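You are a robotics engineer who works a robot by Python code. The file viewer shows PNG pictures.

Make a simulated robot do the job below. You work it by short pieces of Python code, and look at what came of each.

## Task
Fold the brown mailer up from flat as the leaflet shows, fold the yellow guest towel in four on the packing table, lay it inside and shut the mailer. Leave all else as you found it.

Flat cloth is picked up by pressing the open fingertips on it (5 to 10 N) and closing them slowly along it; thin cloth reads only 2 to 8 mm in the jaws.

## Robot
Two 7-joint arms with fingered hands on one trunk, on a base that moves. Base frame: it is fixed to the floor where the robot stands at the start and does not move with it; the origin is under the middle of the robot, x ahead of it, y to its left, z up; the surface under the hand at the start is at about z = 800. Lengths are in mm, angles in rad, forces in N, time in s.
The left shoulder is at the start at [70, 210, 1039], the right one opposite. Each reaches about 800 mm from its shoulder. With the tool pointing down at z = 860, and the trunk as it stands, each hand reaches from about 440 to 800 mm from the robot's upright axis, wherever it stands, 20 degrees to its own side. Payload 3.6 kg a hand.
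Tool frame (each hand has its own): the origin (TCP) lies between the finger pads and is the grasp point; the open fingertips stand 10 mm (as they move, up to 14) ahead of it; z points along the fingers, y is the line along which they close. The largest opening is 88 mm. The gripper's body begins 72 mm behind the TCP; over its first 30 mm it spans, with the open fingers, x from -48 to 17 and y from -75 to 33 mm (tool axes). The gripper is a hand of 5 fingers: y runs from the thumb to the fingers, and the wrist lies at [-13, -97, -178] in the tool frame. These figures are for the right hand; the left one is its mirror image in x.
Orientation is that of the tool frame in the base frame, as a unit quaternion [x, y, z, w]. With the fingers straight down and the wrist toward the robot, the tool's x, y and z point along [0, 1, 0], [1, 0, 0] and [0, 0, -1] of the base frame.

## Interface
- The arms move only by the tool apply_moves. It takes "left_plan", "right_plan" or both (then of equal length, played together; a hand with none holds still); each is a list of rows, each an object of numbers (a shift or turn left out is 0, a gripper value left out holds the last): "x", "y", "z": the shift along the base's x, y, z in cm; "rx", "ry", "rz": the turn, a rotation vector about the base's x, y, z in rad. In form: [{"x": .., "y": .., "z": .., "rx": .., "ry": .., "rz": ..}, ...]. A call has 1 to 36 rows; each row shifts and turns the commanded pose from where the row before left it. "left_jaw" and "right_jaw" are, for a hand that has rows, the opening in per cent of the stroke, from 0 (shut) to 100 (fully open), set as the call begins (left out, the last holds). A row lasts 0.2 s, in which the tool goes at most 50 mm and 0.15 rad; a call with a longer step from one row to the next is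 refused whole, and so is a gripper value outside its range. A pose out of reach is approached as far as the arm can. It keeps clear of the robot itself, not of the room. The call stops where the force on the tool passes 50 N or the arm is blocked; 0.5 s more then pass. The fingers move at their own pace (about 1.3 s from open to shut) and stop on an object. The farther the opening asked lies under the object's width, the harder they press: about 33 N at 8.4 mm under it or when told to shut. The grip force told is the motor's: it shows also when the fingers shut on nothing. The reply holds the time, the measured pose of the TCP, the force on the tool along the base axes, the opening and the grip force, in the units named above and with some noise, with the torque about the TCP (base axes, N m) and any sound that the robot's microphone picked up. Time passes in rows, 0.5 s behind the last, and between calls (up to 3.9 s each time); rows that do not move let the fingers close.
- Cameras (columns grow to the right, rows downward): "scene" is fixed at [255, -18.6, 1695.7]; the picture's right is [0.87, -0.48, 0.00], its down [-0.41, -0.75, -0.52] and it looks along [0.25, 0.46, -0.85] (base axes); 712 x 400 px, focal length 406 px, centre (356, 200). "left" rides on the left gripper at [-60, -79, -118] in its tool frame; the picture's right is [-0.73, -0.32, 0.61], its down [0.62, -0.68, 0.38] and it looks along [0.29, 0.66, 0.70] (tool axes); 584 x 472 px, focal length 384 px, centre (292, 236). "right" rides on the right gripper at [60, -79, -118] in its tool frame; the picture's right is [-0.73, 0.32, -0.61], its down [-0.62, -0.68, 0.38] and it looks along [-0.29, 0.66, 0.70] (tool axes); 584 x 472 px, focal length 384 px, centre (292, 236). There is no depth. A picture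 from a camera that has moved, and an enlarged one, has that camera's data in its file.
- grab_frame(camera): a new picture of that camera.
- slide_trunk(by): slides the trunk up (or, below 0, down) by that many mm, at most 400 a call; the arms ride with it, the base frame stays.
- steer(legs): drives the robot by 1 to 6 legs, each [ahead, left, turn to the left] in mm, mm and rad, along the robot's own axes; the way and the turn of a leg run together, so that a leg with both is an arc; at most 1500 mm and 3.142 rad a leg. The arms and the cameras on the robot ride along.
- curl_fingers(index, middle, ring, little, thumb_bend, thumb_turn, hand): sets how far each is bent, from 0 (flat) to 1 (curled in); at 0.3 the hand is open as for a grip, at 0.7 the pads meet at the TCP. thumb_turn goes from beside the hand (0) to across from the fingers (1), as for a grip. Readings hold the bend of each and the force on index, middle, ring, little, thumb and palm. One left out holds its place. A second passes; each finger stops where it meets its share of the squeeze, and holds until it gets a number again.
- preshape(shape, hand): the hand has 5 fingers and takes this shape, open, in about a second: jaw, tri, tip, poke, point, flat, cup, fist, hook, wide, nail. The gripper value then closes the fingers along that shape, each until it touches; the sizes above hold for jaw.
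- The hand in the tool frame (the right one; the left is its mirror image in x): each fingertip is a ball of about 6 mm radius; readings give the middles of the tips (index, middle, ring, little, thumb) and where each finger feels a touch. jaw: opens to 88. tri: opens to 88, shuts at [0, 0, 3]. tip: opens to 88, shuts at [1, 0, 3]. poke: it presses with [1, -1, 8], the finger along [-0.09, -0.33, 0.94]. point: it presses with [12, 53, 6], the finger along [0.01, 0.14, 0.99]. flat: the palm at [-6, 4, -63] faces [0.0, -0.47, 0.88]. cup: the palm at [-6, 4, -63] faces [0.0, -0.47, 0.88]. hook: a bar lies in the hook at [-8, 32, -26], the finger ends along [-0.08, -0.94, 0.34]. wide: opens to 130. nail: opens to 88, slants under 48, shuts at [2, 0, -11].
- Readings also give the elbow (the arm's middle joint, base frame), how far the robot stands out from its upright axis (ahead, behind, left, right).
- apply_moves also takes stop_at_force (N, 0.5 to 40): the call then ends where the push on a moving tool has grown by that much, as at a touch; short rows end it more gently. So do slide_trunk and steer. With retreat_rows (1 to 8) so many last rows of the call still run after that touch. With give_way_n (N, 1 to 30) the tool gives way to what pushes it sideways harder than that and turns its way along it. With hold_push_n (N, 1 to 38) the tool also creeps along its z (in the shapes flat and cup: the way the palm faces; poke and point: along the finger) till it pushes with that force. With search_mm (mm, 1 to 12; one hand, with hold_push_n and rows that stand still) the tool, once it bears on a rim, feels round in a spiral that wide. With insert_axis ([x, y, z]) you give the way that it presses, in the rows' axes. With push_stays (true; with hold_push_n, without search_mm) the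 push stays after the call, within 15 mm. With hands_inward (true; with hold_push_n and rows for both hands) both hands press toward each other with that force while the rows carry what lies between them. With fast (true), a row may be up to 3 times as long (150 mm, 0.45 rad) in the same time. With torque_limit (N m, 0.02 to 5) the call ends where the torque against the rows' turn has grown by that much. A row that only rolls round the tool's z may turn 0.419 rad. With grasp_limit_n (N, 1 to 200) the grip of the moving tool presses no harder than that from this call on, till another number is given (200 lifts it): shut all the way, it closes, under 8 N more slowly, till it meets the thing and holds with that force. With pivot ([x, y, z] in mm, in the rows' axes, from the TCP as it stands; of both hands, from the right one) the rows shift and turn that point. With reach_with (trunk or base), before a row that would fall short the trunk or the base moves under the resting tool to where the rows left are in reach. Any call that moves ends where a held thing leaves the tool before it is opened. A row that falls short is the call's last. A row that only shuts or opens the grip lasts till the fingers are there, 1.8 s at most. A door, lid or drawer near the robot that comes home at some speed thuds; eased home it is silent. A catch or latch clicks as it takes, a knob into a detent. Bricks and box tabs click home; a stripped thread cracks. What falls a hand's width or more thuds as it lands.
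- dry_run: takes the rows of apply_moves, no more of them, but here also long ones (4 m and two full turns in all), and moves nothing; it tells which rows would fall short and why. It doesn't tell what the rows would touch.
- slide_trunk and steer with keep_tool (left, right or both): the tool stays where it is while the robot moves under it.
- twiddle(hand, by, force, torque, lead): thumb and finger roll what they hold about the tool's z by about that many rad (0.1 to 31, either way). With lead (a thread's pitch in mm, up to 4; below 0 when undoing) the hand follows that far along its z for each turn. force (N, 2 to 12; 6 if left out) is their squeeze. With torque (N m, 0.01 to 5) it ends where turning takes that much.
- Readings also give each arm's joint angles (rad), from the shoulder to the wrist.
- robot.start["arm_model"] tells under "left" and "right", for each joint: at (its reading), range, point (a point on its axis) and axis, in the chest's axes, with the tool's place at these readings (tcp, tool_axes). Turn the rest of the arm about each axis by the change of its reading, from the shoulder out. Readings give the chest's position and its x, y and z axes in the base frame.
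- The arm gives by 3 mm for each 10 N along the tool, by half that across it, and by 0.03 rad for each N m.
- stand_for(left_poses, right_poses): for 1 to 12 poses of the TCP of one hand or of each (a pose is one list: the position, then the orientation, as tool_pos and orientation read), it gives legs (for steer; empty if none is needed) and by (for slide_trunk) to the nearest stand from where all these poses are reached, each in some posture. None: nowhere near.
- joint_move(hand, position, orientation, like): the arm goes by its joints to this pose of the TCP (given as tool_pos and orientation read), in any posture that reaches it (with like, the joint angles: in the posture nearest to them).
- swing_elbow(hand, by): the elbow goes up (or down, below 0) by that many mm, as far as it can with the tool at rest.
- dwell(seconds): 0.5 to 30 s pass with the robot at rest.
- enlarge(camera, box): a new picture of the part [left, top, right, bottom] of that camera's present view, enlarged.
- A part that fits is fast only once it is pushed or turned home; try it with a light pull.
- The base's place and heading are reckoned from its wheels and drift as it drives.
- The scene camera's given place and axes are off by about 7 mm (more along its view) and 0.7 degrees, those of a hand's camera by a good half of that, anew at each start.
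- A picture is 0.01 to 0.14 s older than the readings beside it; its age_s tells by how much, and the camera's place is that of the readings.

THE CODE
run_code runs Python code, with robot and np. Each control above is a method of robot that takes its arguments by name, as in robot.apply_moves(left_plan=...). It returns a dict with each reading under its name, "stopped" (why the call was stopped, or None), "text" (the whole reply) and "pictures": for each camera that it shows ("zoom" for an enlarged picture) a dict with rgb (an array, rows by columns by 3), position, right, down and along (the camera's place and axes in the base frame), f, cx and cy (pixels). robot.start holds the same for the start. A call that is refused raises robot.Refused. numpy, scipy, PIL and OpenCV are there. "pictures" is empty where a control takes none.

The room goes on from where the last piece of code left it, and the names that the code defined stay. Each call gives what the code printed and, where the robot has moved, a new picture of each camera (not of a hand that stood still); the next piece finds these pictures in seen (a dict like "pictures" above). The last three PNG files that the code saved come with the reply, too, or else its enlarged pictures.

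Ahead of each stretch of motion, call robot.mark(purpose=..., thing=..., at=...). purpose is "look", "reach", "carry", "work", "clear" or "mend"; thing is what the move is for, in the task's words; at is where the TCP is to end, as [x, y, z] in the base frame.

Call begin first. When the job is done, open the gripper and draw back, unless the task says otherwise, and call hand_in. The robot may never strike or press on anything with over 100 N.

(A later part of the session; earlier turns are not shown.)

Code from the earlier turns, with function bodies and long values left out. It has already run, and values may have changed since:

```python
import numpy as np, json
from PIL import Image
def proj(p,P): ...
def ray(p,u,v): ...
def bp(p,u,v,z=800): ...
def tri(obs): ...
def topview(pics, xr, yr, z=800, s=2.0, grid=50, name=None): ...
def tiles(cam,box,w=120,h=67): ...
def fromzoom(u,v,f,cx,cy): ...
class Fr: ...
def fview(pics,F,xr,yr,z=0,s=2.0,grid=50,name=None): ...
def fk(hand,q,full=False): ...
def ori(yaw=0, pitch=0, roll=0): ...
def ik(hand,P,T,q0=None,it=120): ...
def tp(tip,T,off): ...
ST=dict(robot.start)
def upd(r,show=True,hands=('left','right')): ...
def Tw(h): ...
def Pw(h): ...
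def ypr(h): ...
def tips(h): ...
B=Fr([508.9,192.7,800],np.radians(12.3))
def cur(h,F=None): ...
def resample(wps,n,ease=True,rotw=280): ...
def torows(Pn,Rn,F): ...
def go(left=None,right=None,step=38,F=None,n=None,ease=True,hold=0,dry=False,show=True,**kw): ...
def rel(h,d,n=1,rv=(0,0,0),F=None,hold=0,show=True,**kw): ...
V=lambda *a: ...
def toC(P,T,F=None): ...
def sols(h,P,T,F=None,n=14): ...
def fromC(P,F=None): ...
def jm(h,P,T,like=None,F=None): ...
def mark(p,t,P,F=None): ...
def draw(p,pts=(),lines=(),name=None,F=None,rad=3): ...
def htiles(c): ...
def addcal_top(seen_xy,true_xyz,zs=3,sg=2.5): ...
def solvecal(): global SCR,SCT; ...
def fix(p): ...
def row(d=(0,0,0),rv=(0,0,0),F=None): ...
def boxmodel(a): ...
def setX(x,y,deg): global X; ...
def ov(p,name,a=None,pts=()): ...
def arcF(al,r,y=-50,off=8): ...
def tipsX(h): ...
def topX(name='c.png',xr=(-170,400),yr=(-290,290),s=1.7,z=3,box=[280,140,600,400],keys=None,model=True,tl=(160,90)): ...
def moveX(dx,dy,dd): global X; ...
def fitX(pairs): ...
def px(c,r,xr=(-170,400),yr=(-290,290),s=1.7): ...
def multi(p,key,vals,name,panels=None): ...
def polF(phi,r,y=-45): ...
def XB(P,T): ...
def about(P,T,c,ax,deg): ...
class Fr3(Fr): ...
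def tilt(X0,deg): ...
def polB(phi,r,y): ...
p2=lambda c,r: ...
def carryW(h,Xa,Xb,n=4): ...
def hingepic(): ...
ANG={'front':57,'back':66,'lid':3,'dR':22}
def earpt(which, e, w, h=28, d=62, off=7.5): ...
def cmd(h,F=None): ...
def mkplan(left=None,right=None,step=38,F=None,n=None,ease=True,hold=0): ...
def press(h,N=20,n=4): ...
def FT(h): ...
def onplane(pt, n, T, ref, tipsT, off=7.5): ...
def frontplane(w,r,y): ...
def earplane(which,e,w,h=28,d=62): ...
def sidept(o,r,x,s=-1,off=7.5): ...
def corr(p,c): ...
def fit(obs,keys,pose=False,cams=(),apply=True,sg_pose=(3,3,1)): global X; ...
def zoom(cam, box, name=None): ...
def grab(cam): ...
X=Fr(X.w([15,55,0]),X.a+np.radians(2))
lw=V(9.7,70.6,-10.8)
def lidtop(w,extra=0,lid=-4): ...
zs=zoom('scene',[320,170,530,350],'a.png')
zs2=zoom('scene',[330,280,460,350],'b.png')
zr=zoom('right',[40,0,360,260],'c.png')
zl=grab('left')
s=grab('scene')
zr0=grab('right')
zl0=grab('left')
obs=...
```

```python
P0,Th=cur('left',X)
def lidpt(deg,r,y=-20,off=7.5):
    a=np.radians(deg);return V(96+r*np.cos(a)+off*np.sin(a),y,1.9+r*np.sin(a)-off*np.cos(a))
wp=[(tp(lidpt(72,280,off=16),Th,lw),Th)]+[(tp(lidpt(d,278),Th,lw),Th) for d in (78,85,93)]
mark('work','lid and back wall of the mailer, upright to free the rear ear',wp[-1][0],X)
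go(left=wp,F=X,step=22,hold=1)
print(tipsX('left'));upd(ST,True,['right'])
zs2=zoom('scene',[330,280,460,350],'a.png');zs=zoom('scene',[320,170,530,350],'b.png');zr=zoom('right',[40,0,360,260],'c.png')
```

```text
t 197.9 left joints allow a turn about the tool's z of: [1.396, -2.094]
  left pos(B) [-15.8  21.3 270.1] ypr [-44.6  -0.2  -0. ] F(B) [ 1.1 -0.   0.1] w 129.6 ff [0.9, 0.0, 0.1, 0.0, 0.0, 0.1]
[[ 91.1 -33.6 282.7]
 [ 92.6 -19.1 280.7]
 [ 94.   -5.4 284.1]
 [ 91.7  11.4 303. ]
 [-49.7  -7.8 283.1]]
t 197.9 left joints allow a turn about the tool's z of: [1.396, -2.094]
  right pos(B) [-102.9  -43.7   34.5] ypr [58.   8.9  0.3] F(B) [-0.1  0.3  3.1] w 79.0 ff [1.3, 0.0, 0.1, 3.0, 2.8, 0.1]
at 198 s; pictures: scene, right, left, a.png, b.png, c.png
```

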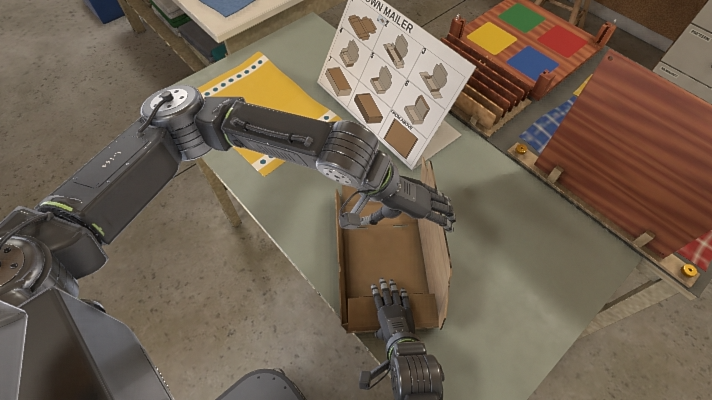

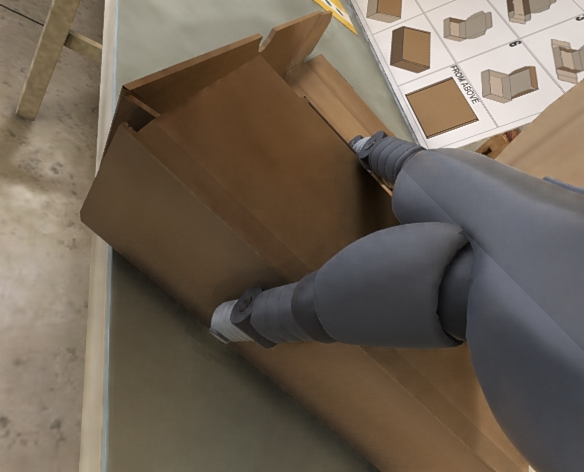

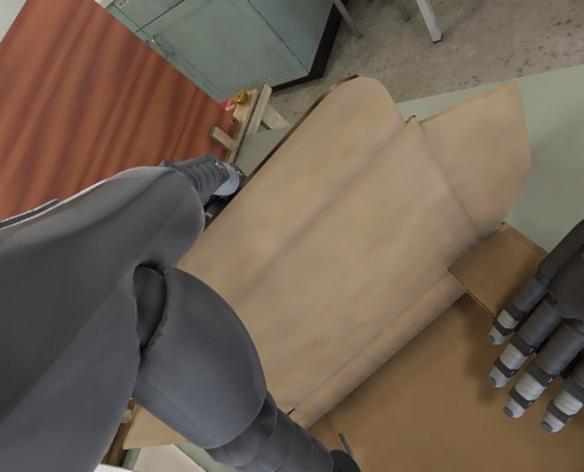

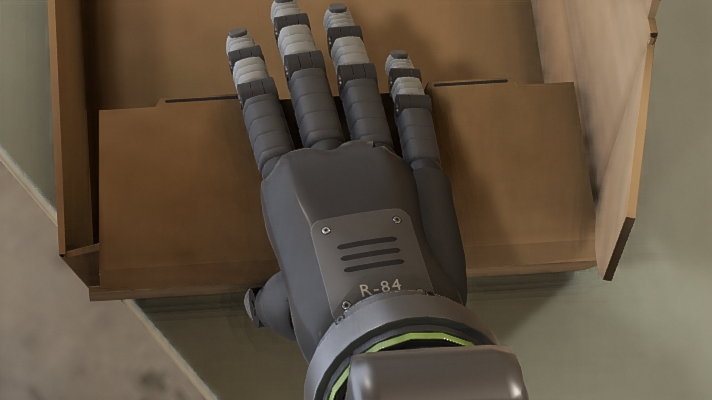

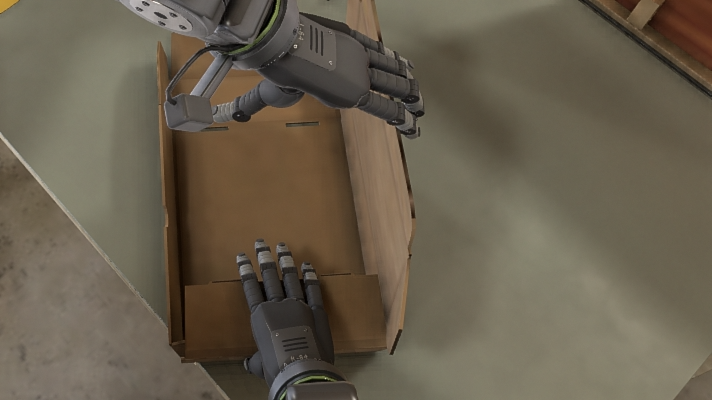

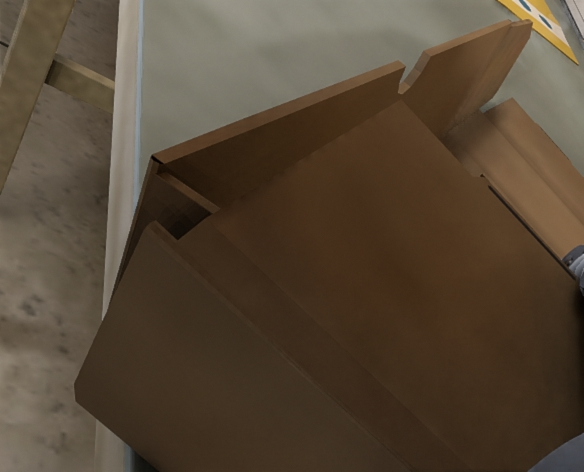

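```python
zl=zoom('left',[420,200,584,440],'a.png')
obs=[(zs2,None,(100,110),'iR',1),(zs2,None,(573,82),'iR',10),(zs2,None,(90,290),'oR',1),(zs2,None,(62,255),'front',1),
(zs,None,(313,124),'slotL1',1),(zr,None,(156,158),'front',1),(zr,None,(156,224),'oR',1),(zr,None,(78,400),'oR',0),(zr,None,(402,99),'iR',1),(grab('left'),None,(412,119),'lid',1),
(zr,None,(215,210),'efR',(4,5)),(zs2,None,(98,246),'efR',(4,5))]
ANG['back']=90
fit(obs,['front','back','oR','sR','iR','efR'],pose=True,sg_pose=(10,10,5))
print(B.l(X.o),np.degrees(X.a-B.a))
ov(zl,'b.png');ov(zs2,'c.png')
```

```text
{'front': 80.5, 'back': 96.8, 'oR': 80.5, 'sR': 45.0, 'iR': 39.7, 'efR': 109.0} pose [2.9 4.3 0. ] -0.46 {}
res [1.4 2.6 0.9 1.  4.3 2.7 2.2 2.4 2.2 3.1 1.8 1. ]
[-16.85530747  49.45312808   0.        ] -36.84799101269735
at 198 s; pictures: a.png, b.png, c.png
```

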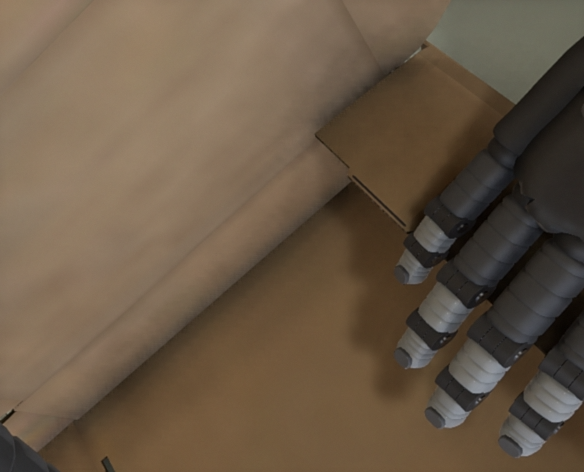

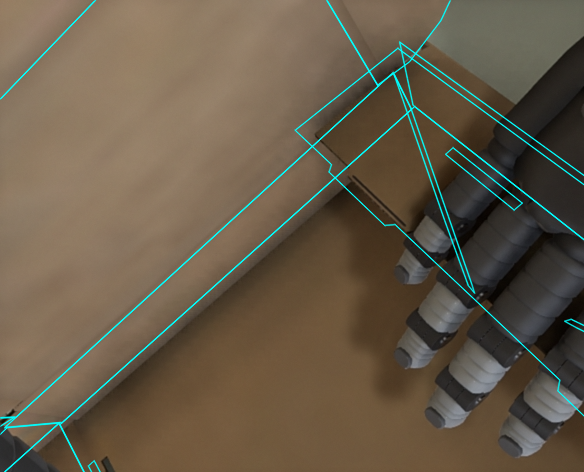

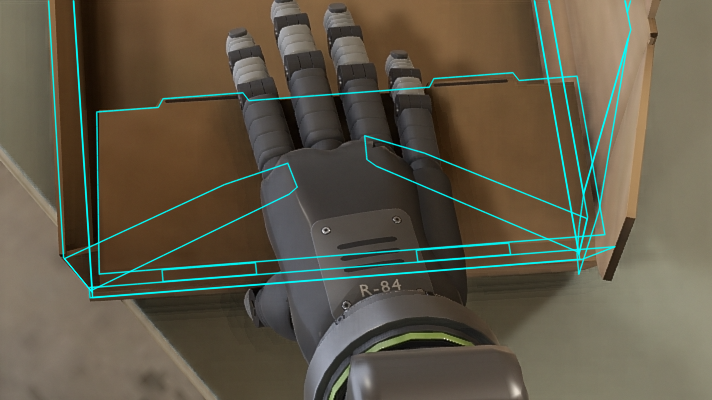

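```python
P0,Th=cur('left',X)
Tw0=ori(-8,0.9)
wp=[(P0+V(14,0,14),Th),(P0+V(16,4,36),Th),(V(-2,25,P0[2]+34),Tw0),(V(-4,50,220),Tw0),(V(-4,52,40),Tw0),(V(-4,52,2),Tw0)]
mark('reach','base of the mailer, to hold it',wp[-1][0],X)
go(left=wp,F=X,step=34)
press('left',18)
print(tipsX('left'));upd(ST,True,['right']);print(tipsX('right'),ST['right_touch'])
zs2=zoom('scene',[330,280,460,350],'a.png');zl=grab('left');Image.fromarray(zl['rgb']).save('b.png');zr=zoom('right',[40,0,360,260],'c.png')
```

```text
t 201.8 left joints allow a turn about the tool's z of: [1.222, -1.222]
  left pos(B) [11.2 89.6  5.6] ypr [-44.7   0.5  -0. ] F(B) [-0.4  0.3  1.3] w 129.3 ff [0.0, 0.1, 0.0, 0.0, 0.0, 0.1]
t 203.3 left joints allow a turn about the tool's z of: [1.047, -1.222]
  left pos(B) [11.5 88.9 -6. ] ypr [-44.8   0.9   0. ] F(B) [-2.9  3.4 19.8] w 130.0 ff [0.5, 9.1, 0.0, 0.1, 11.6, 0.0]
[[ 67.1  33.7   8.2]
 [ 71.6  48.4   8. ]
 [ 72.3  61.2   9.3]
 [ 69.6  78.1  28.2]
 [-73.   58.3   6.8]]
t 203.3 left joints allow a turn about the tool's z of: [1.047, -1.222]
  right pos(B) [-103.4  -43.9   33.7] ypr [57.9  9.   0.3] F(B) [ 0.9 -0.5  0.8] w 78.9 ff [1.7, 0.0, 0.1, 2.6, 2.8, 0.0]
[[ -29.7  -52.6   64. ]
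 [ -11.3  -41.1   64.3]
 [   7.3  -46.8   66.6]
 [  28.2  -66.2   70.6]
 [ -28.4 -138.7   26.5]] [[14.1, 59.0, -35.1], None, None, [-45.4, 50.2, -36.0], [15.6, -7.3, 4.5]]
at 203 s; pictures: scene, left, a.png, b.png, c.png
```

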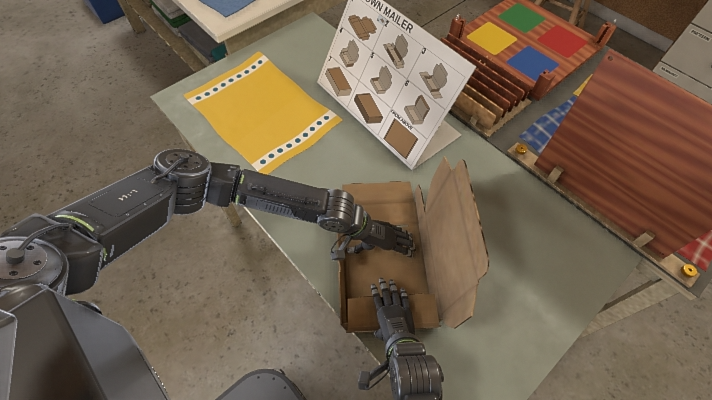

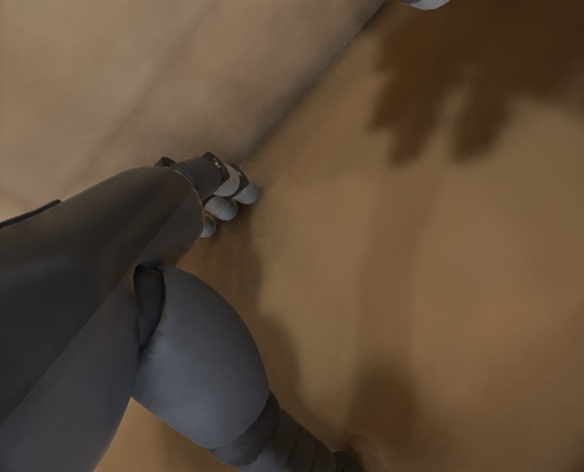

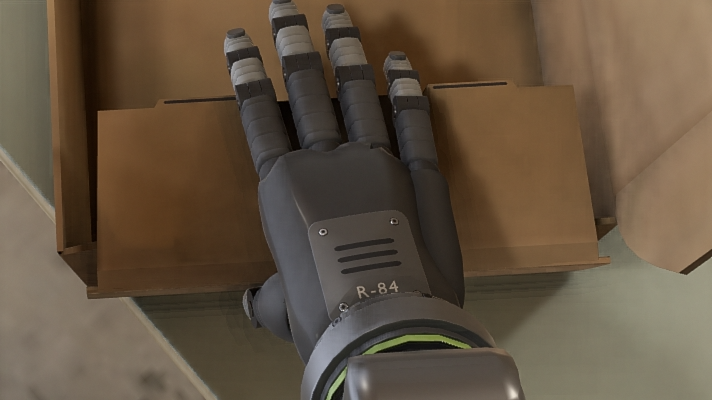

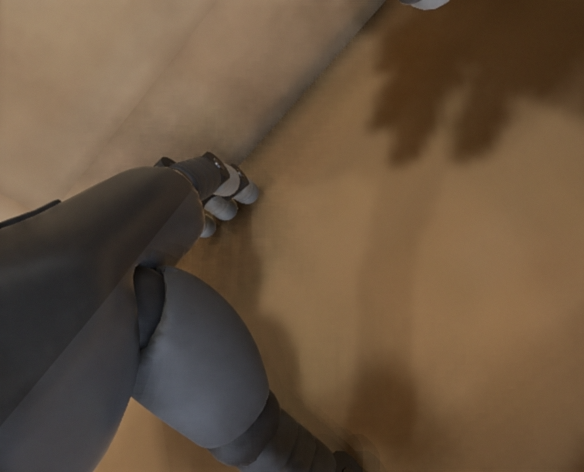

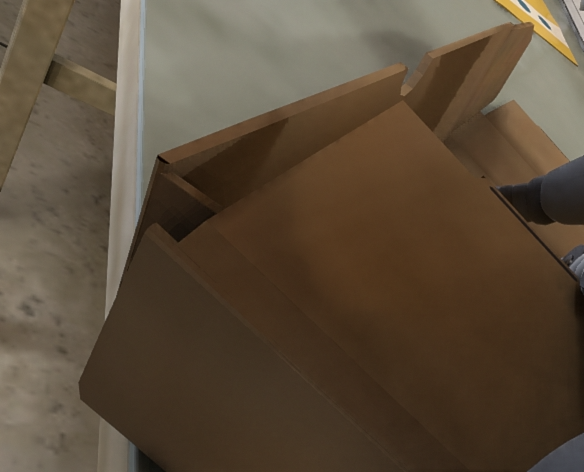

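```python
z3=zoom('scene',[420,305,460,335],'a.png');z4=zoom('scene',[330,310,370,340],'b.png')
obs=[(zs2,None,(98,111),'iR',1),(zs2,None,(571,86),'iR',10),(zs2,None,(88,288),'oR',1),(zs2,None,(609,260),'oR',2),(zs2,None,(60,252),'front',1),(zs2,None,(616,218),'back',1),
(zr,None,(161,158),'front',1),(zr,None,(153,226),'oR',1),(zr,None,(82,398),'oR',0),(zr,None,(403,101),'iR',1),
(zr,None,(215,209),'efR',(4,5)),(zs2,None,(96,244),'efR',(4,5)),(zs2,None,(597,221),'ebR',(4,5))]
ANG['back']=82
fit(obs,['front','back','oR','sR','iR','efR','ebR'],pose=True,sg_pose=(5,5,3))
print(B.l(X.o),np.degrees(X.a-B.a));ov(zs2,'c.png')
```

```text
{'front': 80.2, 'back': 85.5, 'oR': 78.7, 'sR': 52.4, 'iR': 35.0, 'efR': 100.5, 'ebR': 99.8} pose [ 1.3 -0.   0. ] -1.15 {}
res [0.7 2.2 1.  1.5 0.3 0.7 0.8 0.3 1.4 1.  0.4 0.3 0.5]
[-15.80658678  48.65527594   0.        ] -37.996588548455826
at 203 s; pictures: a.png, b.png, c.png
```

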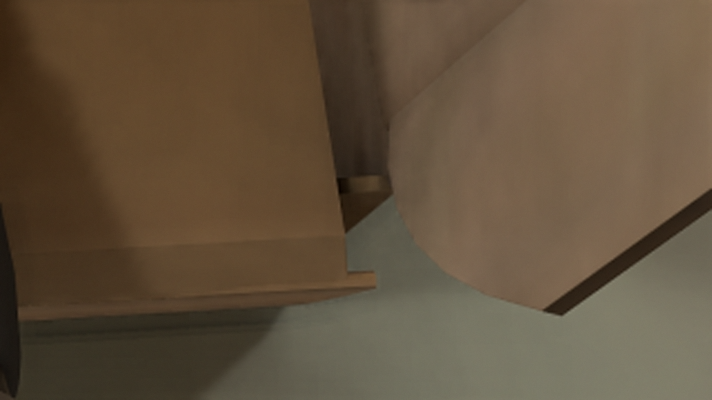

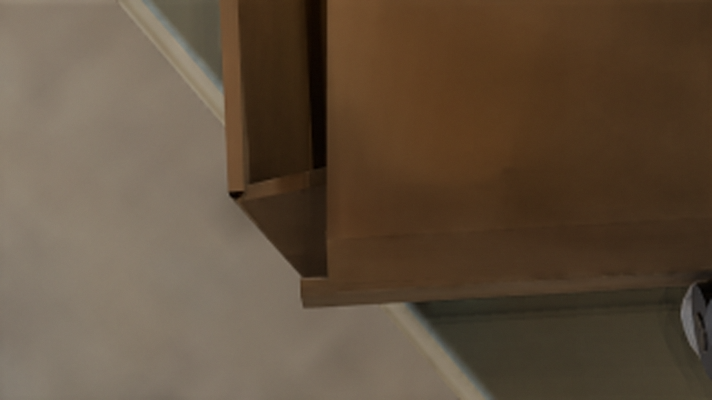

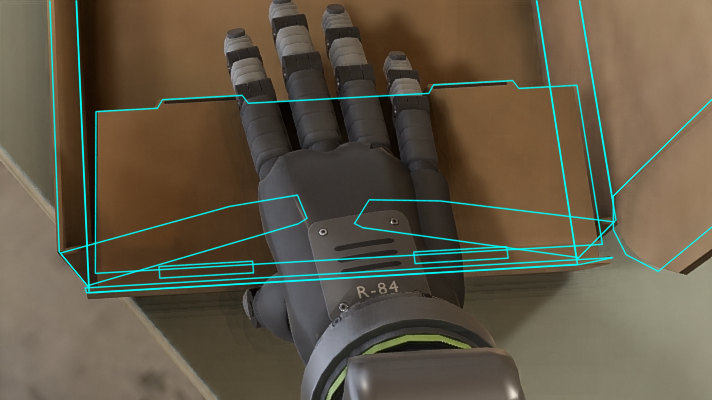

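```python
P0,T0=cur('right',X);th=FT('right')[4];print(P0,th,P0+T0@th)
thn=V(12,-17,5)
def thp(y,z,p,x=-21,yaw=90,off=thn):
    T=ori(yaw,p);return tp(V(x,y,z),T,off),T
wp1=[thp(-138.5,36,20,x=-26,yaw=94,off=th),thp(-136.5,47,38,x=-23,yaw=91),thp(-135.5,50,60)]
go(right=wp1,F=X,dry=True)
q=np.array(ST['right_joint angles'])
for P,T in wp1+[thp(-135.5,50,30),thp(-135.5,50,0),thp(-135.5,30,0)]:
    q,err,mg,pts=ik('right',*toC(P,T,X),q);print(np.round(q,2),round(err,1),round(mg,2),np.round(fromC(pts[3])),np.round(fromC(pts[5])))
```

```text
[ -12.08090205 -126.85509177   33.7       ] [ 16.  -11.8   5.5] [ -26.90985624 -139.25300712   26.4969581 ]
DRY 8 every row is in reach
right fingertips at the last pose, as now bent (base frame): [[419.0, 148.0, 945.0], [439.0, 145.0, 953.0], [453.0, 132.0, 948.0], [462.0, 108.0, 934.0], [402.0, 128.0, 855.0]]
[ 0.36  0.71 -0.91  1.9   0.85 -0.57 -0.16] 0.0 0.61 [-375. -393.  205.] [-178. -179.  179.]
[ 0.29  0.78 -0.96  1.88  0.95 -0.11 -0.28] 0.0 0.63 [-396. -410.  210.] [-204. -200.  142.]
[ 0.39  0.8  -1.24  1.67  0.76  0.57 -0.06] 0.0 0.84 [-382. -412.  217.] [-219. -217.   72.]
[ 0.21  0.68 -0.77  1.93  0.83 -0.42 -0.22] 0.0 0.58 [-407. -388.  188.] [-195. -187.  168.]
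[ 0.81  0.66 -1.3   1.88  0.77 -0.92  0.3 ] 0.0 0.5 [-286. -379.  259.] [-146. -123.  233.]
[ 0.79  0.65 -1.31  1.84  0.75 -0.87  0.29] 0.0 0.54 [-290. -375.  252.] [-146. -123.  213.]
at 203 s; pictures: scene
```

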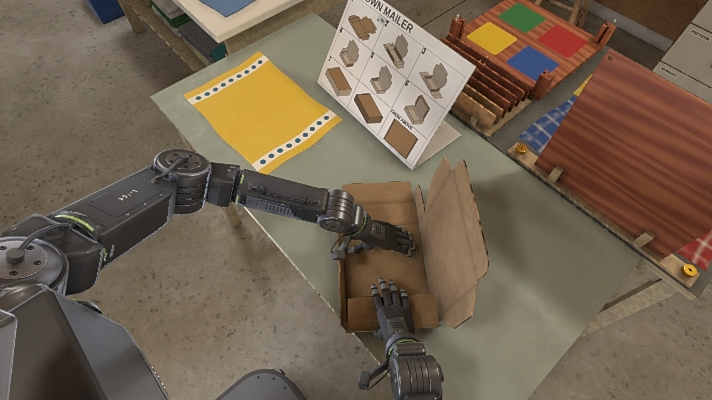

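```python
thn=V(14,-12.5,5.5)
wp1=[thp(-138.5,37,20,x=-26,yaw=94,off=th),thp(-136.5,47,38,x=-24,yaw=91,off=thn),thp(-135.5,49,57,x=-23,off=thn)]
mark('work','right inner wall of the mailer, roll it down',wp1[-1][0],X)
go(right=wp1,F=X,step=30)
print(tipsX('right'),FT('right')[4],ST['right_touch'])
zs2=zoom('scene',[330,280,460,350],'a.png');zr=grab('right');ov(zr,'b.png',dict(ANG,oR=90,sR=27,iR=18))
```

```text
STOPPED: stopped in row 6 (right hand): the held thing left the tool; the commanded pose is now the measured one
t 204.8 right joints allow a turn about the tool's z of: [1.047, -0.175] | stopped in row 6 (right hand): the held thing left the tool; the commanded pose is now the measured one
  right pos(B) [-103.3  -45.7   52.9] ypr [54.9 28.6 -0.3] F(B) [-1.4 -2.5  1.2] w 78.8 ff [0.1, 0.0, 0.1, 0.8, 2.0, 0.0]
[[ -23.4  -69.   108.9]
 [  -5.5  -58.1  110.3]
 [  13.   -64.8  110.2]
 [  33.3  -85.4  110.7]
 [ -25.7 -135.7   45.4]] [15.2 -9.5  3.3] [None, None, None, [-46.0, 59.2, -30.8], [14.7, -5.3, 6.6]]
at 205 s; pictures: scene, right, a.png, b.png
```

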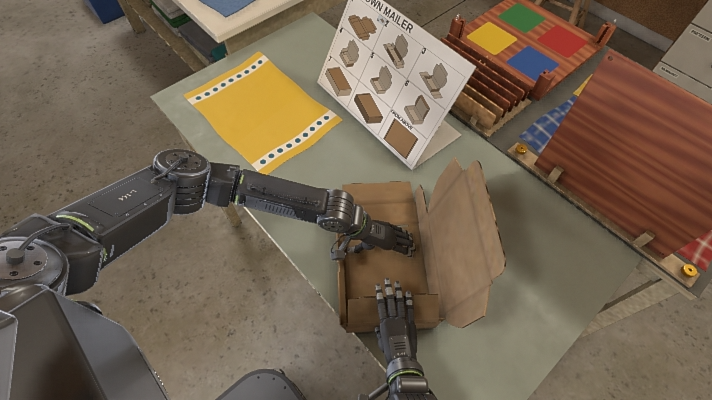

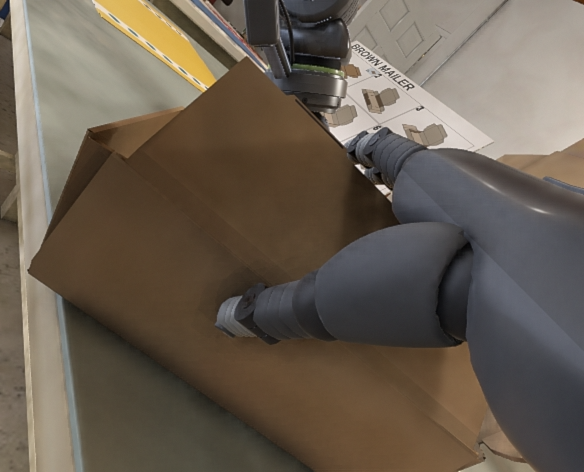

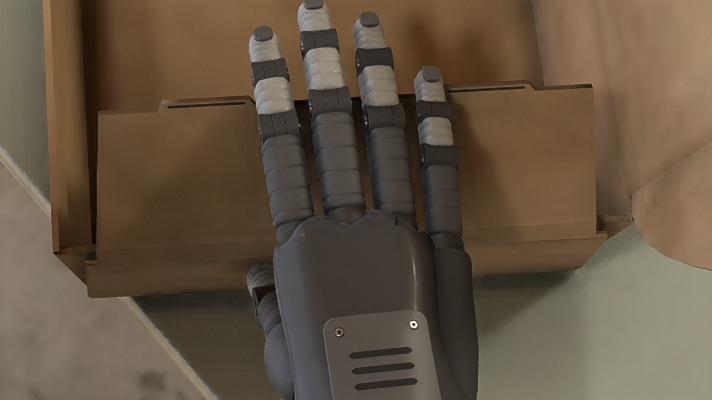

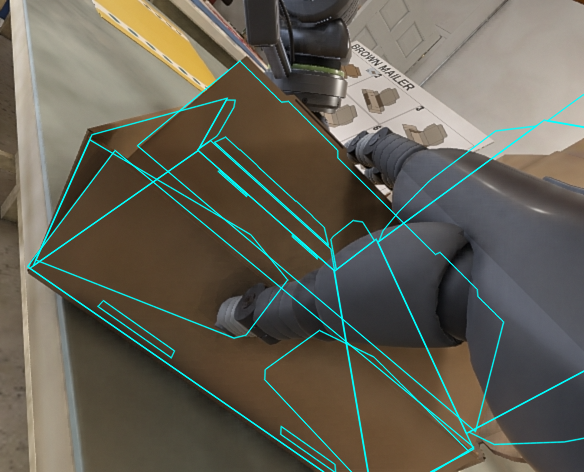

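```python
obs=[(zs2,None,(99,113),'iR',1),(zs2,None,(592,87),'iR',10),(zs2,None,(87,263),'oR',1),(zs2,None,(607,234),'oR',2),(zs2,None,(55,252),'front',1),(zs2,None,(633,219),'back',1),
(zr,None,(88,129),'front',1),(zr,None,(113,153),'oR',1),(zr,None,(29,270),'oR',0),(zr,None,(247,58),'iR',1),
(zs2,None,(96,247),'efR',(4,5)),(zs2,None,(597,217),'ebR',(4,5))]
ANG.update(back=76,oR=90,sR=27,iR=18)
fit(obs,['front','back','oR','sR','iR','efR','ebR'],pose=True,sg_pose=(2,2,1))
print(B.l(X.o),np.degrees(X.a-B.a));ov(zs2,'c.png');z3=zoom('scene',[420,305,460,335],'a.png');print(ST['left_force'],ST['left_finger forces'])
```

```text
{'front': 78.1, 'back': 79.4, 'oR': 87.1, 'sR': 27.8, 'iR': 16.8, 'efR': 93.8, 'ebR': 98.5} pose [0.5 0.1 0. ] -0.01 {}
res [0.6 1.9 0.6 1.2 0.1 0.2 0.9 0.3 0.9 1.7 0.1 0. ]
[-15.41308116  48.41535279   0.        ] -38.00960178305633
[-3.1, 1.9, 18.0] [0.1, 10.5, 0.0, 0.0, 8.2, 0.1]
at 205 s; pictures: c.png, a.png
```

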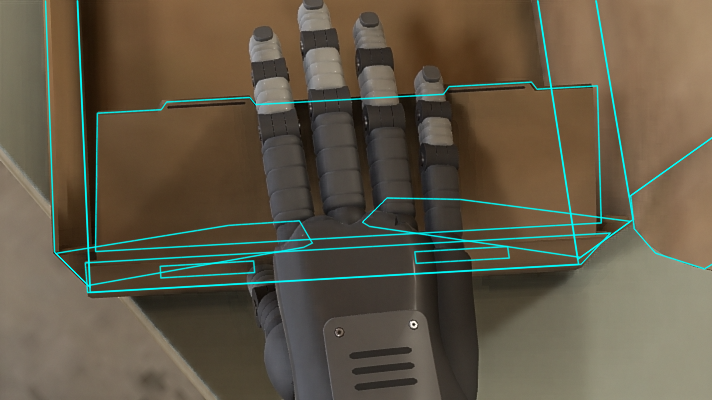

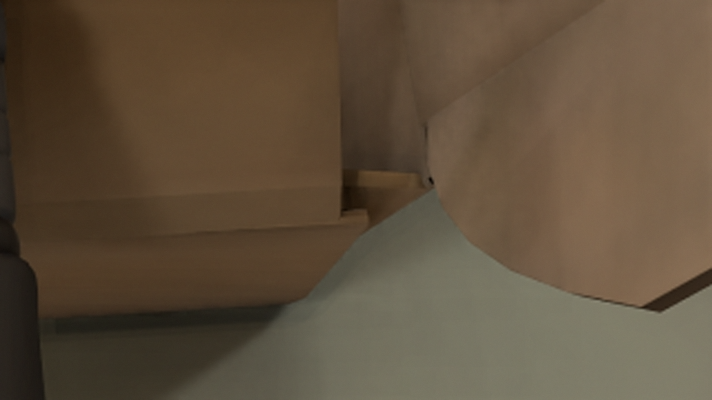

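```python
thn=FT('right')[4]
wp1=[thp(-135.3,46.5,45,x=-25,yaw=91,off=thn),thp(-135,47,62,x=-24.5,off=thn)]
go(right=wp1,F=X,step=36,ease=False)
print(tipsX('right'),FT('right')[4],ST['right_touch'])
upd(robot.curl_fingers(index=0.33,middle=0.33,ring=0.33,little=0.33,hand='right'),hands=['right'])
print(tipsX('right'),FT('right'),ST['right_touch'])
zs2=zoom('scene',[330,280,460,350],'a.png');zr=grab('right');ov(zr,'b.png',dict(ANG,oR=90,sR=27,iR=18))
```

```text
STOPPED: stopped in row 4 (right hand): the held thing left the tool; the commanded pose is now the measured one
t 206.0 right joints allow a turn about the tool's z of: [0.873, 0.0] | stopped in row 4 (right hand): the held thing left the tool; the commanded pose is now the measured one
  right pos(B) [-103.9  -45.2   54.2] ypr [53.8 37.7 -0.1] F(B) [-0.2 -2.  -0.5] w 79.0 ff [0.1, 0.1, 0.1, 0.0, 1.7, 0.1]
[[ -23.2  -78.4  118.9]
 [  -5.1  -68.1  121.9]
 [  13.3  -75.1  120.6]
 [  32.5  -94.8  117. ]
 [ -26.3 -133.    43.9]] [14.4 -9.7  5.5] [None, None, None, None, [15.0, -6.4, 7.7]]
t 207.4 
  right pos(B) [-106.1  -48.1   59.2] ypr [54.4 37.4 -0.3] F(B) [-2.6 -6.9 10.7] w 64.2 ff [4.1, 5.2, 4.0, 0.3, 13.2, 0.0]
[[ -19.4  -89.5   90.5]
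 [  -5.2  -92.    81.5]
 [   9.5  -93.9   87.7]
 [  24.9 -104.2   96.7]
 [ -27.2 -149.7   39.3]] [[  5.6  52.9   1. ]
 [ -8.5  45.    6.4]
 [-23.1  46.7   0. ]
 [-38.1  43.5 -13.7]
 [ 16.  -25.7   5.3]] [[5.9, 45.6, -8.8], [-9.2, 45.2, -8.3], [-23.5, 45.2, -6.1], None, [16.3, -21.8, 6.1]]
at 207 s; pictures: scene, right, a.png, b.png
```

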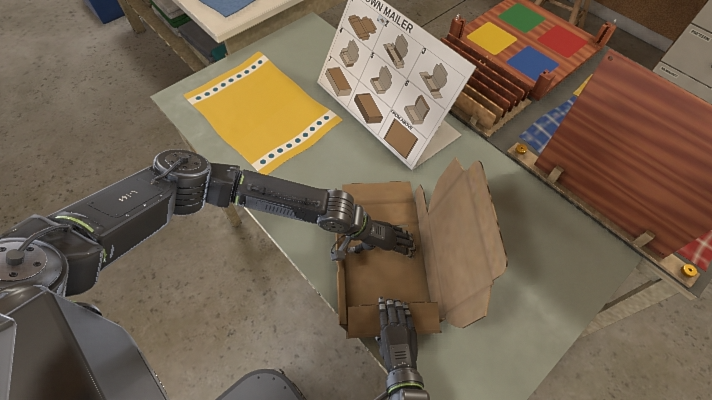

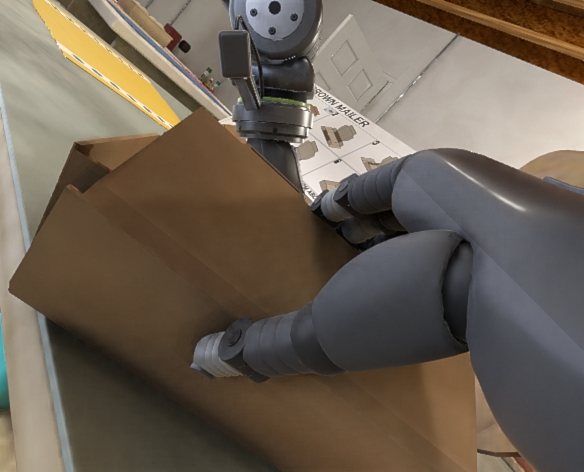

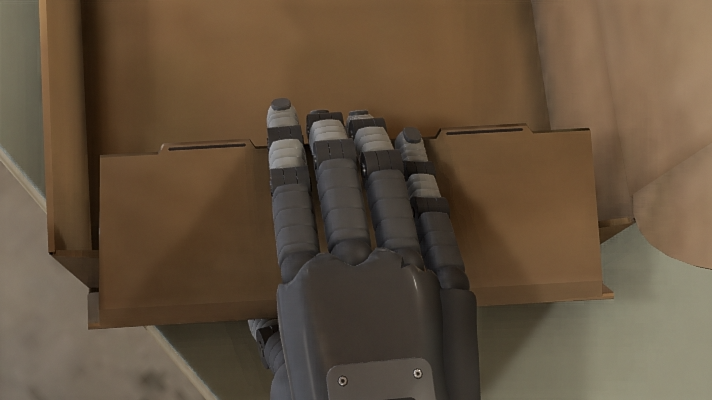

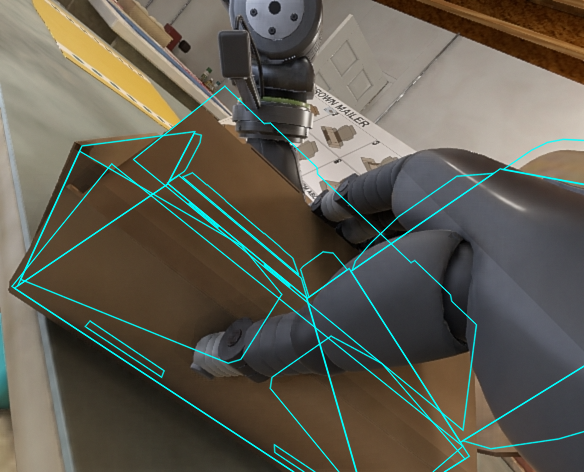

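```python
obs=[(zs2,None,(101,155),'iR',1),(zs2,None,(589,130),'iR',10),(zs2,None,(89,325),'oR',1),(zs2,None,(613,295),'oR',2),(zs2,None,(52,253),'front',1),(zs2,None,(635,219),'back',1),
(zr,None,(76,143),'front',1),(zr,None,(71,186),'oR',1),(zr,None,(10,290),'oR',0),(zr,None,(202,107),'iR',1),
(zs2,None,(98,253),'efR',(4,5)),(zs2,None,(601,224),'ebR',(4,5))]
ANG.update(back=78,oR=68,sR=40,iR=28)
fit(obs,['front','back','oR','sR','iR','efR','ebR'],pose=True,sg_pose=(2,2,1))
print(B.l(X.o),np.degrees(X.a-B.a));ov(zs2,'c.png');print(ST['left_force'],ST['left_finger forces']);M=boxmodel(ANG);print(M['iR'][[0,1]],M['efR'][[3,4,5]],M['ebR'][[3,4,5]])
```

```text
{'front': 76.9, 'back': 78.4, 'oR': 66.8, 'sR': 52.1, 'iR': 26.7, 'efR': 86.7, 'ebR': 88.3} pose [-0.3 -0.3  0. ] 0.02 {}
res [1.  1.8 0.7 1.4 0.5 0.4 0.5 0.4 1.  0.9 0.1 0.1]
[-15.85272303  48.34919827   0.        ] -37.99097465609619
[-0.4, 2.6, 17.8] [0.0, 9.5, 0.0, 0.1, 7.4, 0.1]
[[ -94.         -148.70031585   62.31340864]
 [ -91.         -101.22502106   94.75329744]] [[ -18.96888968 -131.131286     63.12757325]
 [ -45.76893383 -129.70592878   68.19965272]
 [-109.88720308 -126.           57.42404881]] [[  16.16570723 -128.59872255   60.21579836]
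 [  42.86131627 -127.87685517   65.94496629]
 [ 107.30414874 -126.           56.74720796]]
at 207 s; pictures: c.png
```

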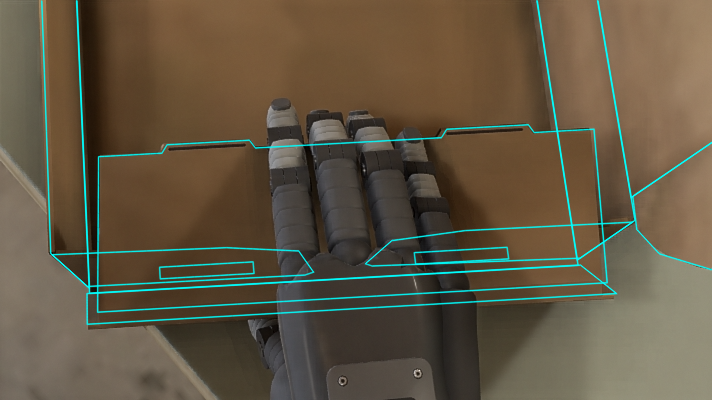

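```python
mark('mend','right inner wall of the mailer, fingers off its edge',cur('right',X)[0],X)
upd(robot.curl_fingers(index=0.0,middle=0.0,ring=0.0,little=0.0,hand='right'),hands=['right'])
print(tipsX('right'),FT('right')[4],ST['right_touch'])
thn=V(14.5,-9.7,5.5)
mark('work','right inner wall of the mailer, roll it down',thp(-135,47,62,x=-25,off=thn)[0],X)
for k in range(3):
    r=go(right=[thp(-135,47,62,x=-25,off=thn)],F=X,step=36,ease=False)
    if not r['stopped']: break
print(tipsX('right'),FT('right')[4],ST['right_touch'])
zs2=zoom('scene',[330,280,460,350],'a.png');zr=grab('right');ov(zr,'b.png',dict(ANG,oR=90,sR=27,iR=18))
```

```text
t 208.9 
  right pos(B) [-103.9  -45.6   54.3] ypr [54.  37.6 -0.2] F(B) [-0.1 -0.2  0.2] w 95.4 ff [0.0, 0.0, 0.0, 0.1, 0.4, 0.1]
[[ -23.7  -78.7  119.9]
 [  -6.1  -66.3  118.8]
 [  14.5  -74.3  119. ]
 [  28.9  -94.3  116.8]
 [ -26.9 -145.9   34.4]] [ 16.  -25.7   5.3] [None, None, None, None, [15.6, -20.2, 7.3]]
t 210.3 right joints allow a turn about the tool's z of: [2.094, -2.443]
  right pos(B) [-108.5  -52.4   59.1] ypr [52.3 62.1 -0.1] F(B) [-1.3 -0.4 -1.1] w 96.4 ff [0.0, 0.0, 0.0, 0.0, 1.8, 0.1]
[[ -21.2 -116.9  141. ]
 [  -3.  -108.3  143.8]
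 [  16.9 -114.7  139.9]
 [  34.2 -133.2  130. ]
 [ -27.  -145.4   32.5]] [ 16.1 -27.7   4.6] [None, None, None, None, [16.3, -23.7, 8.9]]
at 210 s; pictures: scene, right, a.png, b.png
```

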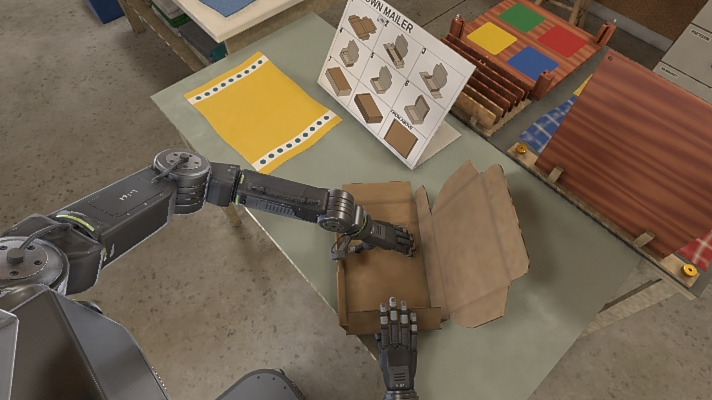

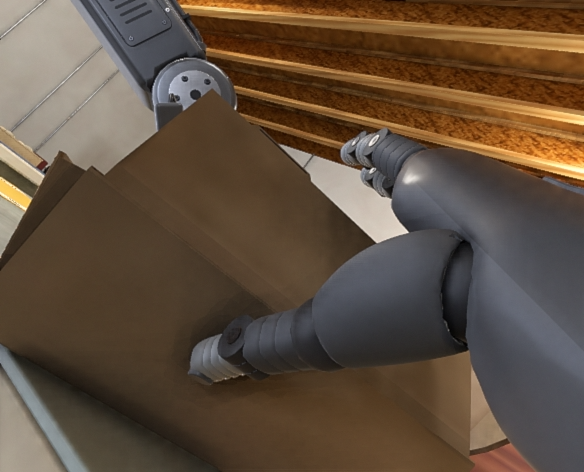

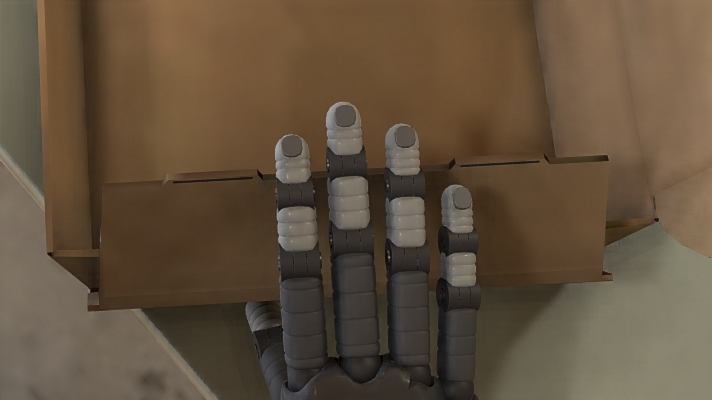

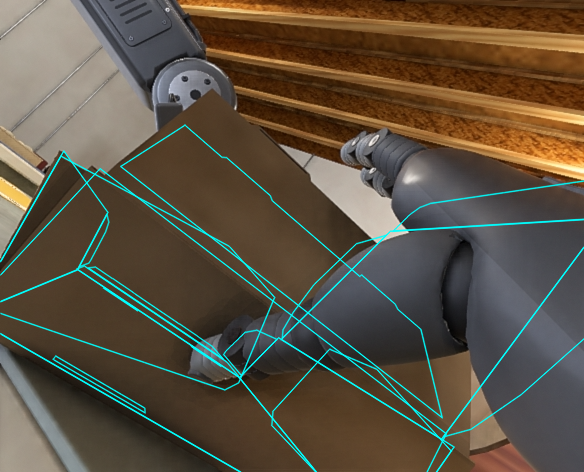

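```python
obs=[(zs2,None,(103,183),'iR',1),(zs2,None,(608,158),'iR',10),(zs2,None,(89,308),'oR',1),(zs2,None,(611,277),'oR',2),(zs2,None,(49,253),'front',1),(zs2,None,(657,220),'back',1),
(zr,None,(61,151),'front',1),(zr,None,(89,168),'oR',1),(zr,None,(212,89),'iR',1),
(zs2,None,(98,253),'efR',(4,5)),(zs2,None,(607,224),'ebR',(4,5))]
ANG.update(back=72,oR=72,sR=25,iR=15)
fit(obs,['front','back','oR','sR','iR','efR','ebR'],pose=True,sg_pose=(1,1,.5))
ov(zs2,'c.png');print(ST['left_force'],ST['left_finger forces']);M=boxmodel(ANG);print(M['iR'][[0,1]],M['efR'][[3,4,5]],M['ebR'][[3,4,5]])
```

```text
{'front': 76.1, 'back': 69.5, 'oR': 72.5, 'sR': 31.8, 'iR': 13.5, 'efR': 86.1, 'ebR': 86.7} pose [0.2 0.1 0. ] 0.0 {}
res [1.2 1.6 0.8 1.6 0.1 0.1 0.3 0.9 1.7 0.  0. ]
[-1.2, 1.6, 18.1] [0.0, 11.3, 0.0, 0.1, 7.3, 0.0]
[[ -94.         -144.52875397   64.94513396]
 [ -91.         -117.66675992  115.78491441]] [[ -19.96655176 -132.09786404   64.29121658]
 [ -46.82425816 -130.40401291   68.95967194]
 [-110.72910298 -126.           57.22189197]] [[  26.14012991 -131.15987626   71.71385413]
 [  53.36942537 -129.7265773    73.29850648]
 [ 115.56914688 -126.           54.36950057]]
at 210 s; pictures: c.png
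```

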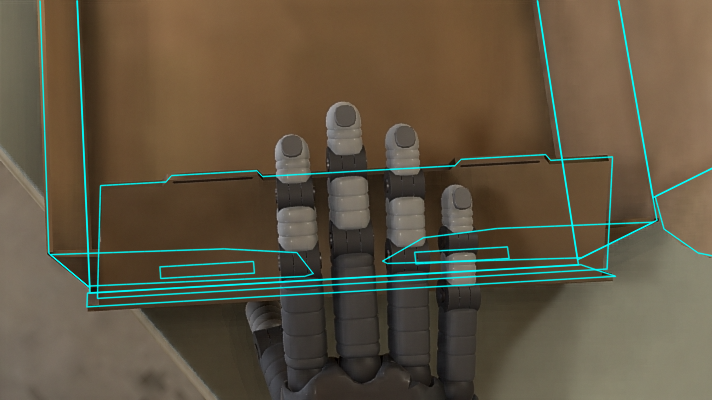

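```python
upd(robot.curl_fingers(thumb_bend=0.66,thumb_turn=1.0,hand='right'),hands=['right'])
print(tipsX('right'),FT('right')[4],ST['right_touch'],cur('right',X)[0])
zs2=zoom('scene',[330,280,460,350],'a.png');zr=grab('right');ov(zr,'b.png',dict(ANG,oR=90,sR=31,iR=13.5))
```

```text
t 211.6 
  right pos(B) [-107.9  -52.1   58.9] ypr [52.2 62.  -0.2] F(B) [-0.5 -0.6 -0.2] w 106.6 ff [0.0, 0.1, 0.0, 0.1, 0.1, 0.0]
[[ -21.1 -116.3  140.7]
 [  -2.3 -107.5  143.3]
 [  17.  -114.3  139.7]
 [  34.2 -132.8  129.8]
 [  -9.8 -151.2   24.5]] [ -1.  -37.5   2.7] [None, None, None, None, [16.3, -23.7, 8.9]] [ -10.85981597 -135.95677171   58.9       ]
at 212 s; pictures: scene, right, a.png, b.png
```

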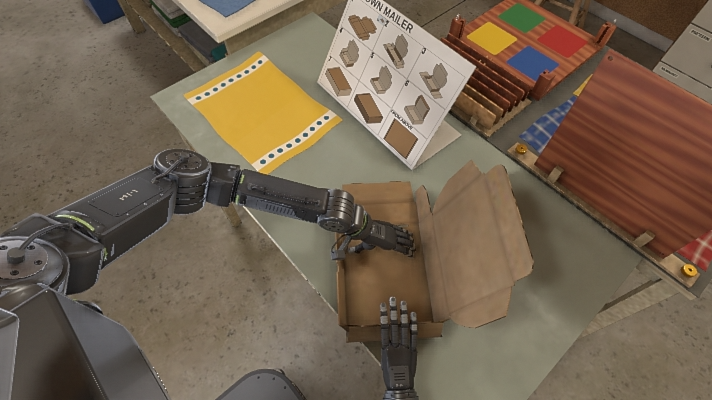

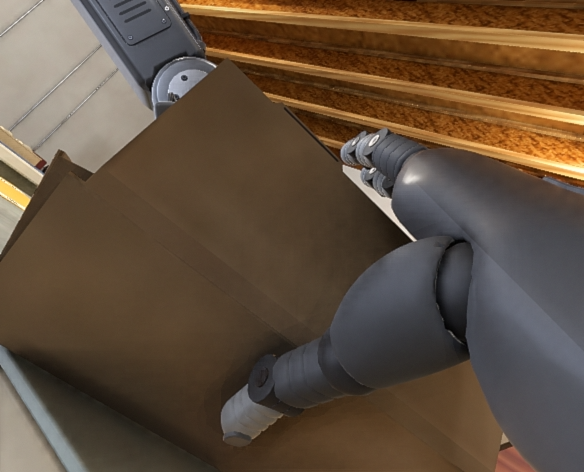

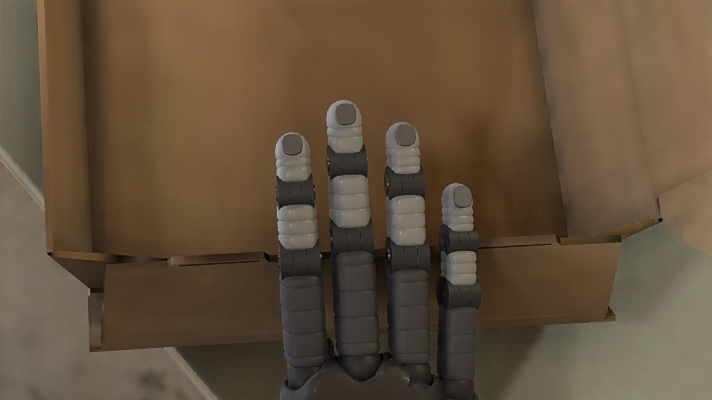

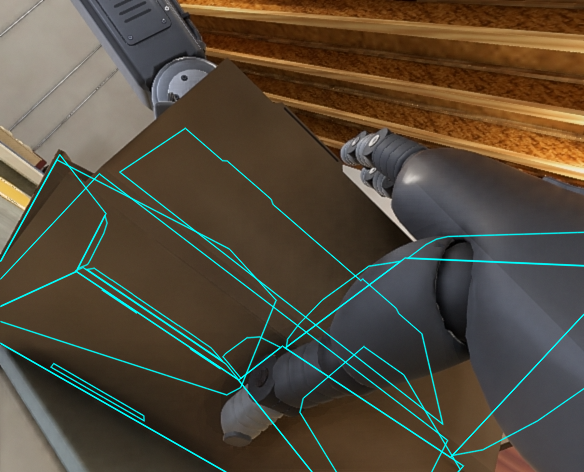

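```python
upd(robot.curl_fingers(thumb_bend=0.66,hand='right'),hands=['right'])
print(tipsX('right'),FT('right')[4],ST['right_touch'],cur('right',X)[0],ST['right_bend'])
zs2=zoom('scene',[330,280,460,350],'a.png');zr=grab('right');ov(zr,'b.png',dict(ANG,oR=90,sR=31,iR=13.5))
```

```text
t 212.8 
  right pos(B) [-108.3  -52.7   58.6] ypr [52.  62.  -0.1] F(B) [-0.7 -1.1 -1.3] w 75.9 ff [0.1, 0.0, 0.0, 0.0, 1.9, 0.1]
[[ -20.9 -117.   140.5]
 [  -1.4 -108.3  141.6]
 [  17.5 -115.3  140.6]
 [  34.3 -133.6  129.4]
 [  -6.8 -138.6   52.3]] [-4.  -6.5  1.3] [None, None, None, None, [-3.8, -4.4, 5.4]] [ -10.82672065 -136.71762958   58.6       ] [0.01, 0.0, 0.01, 0.0, 0.7, 1.0]
at 213 s; pictures: scene, right, a.png, b.png
```

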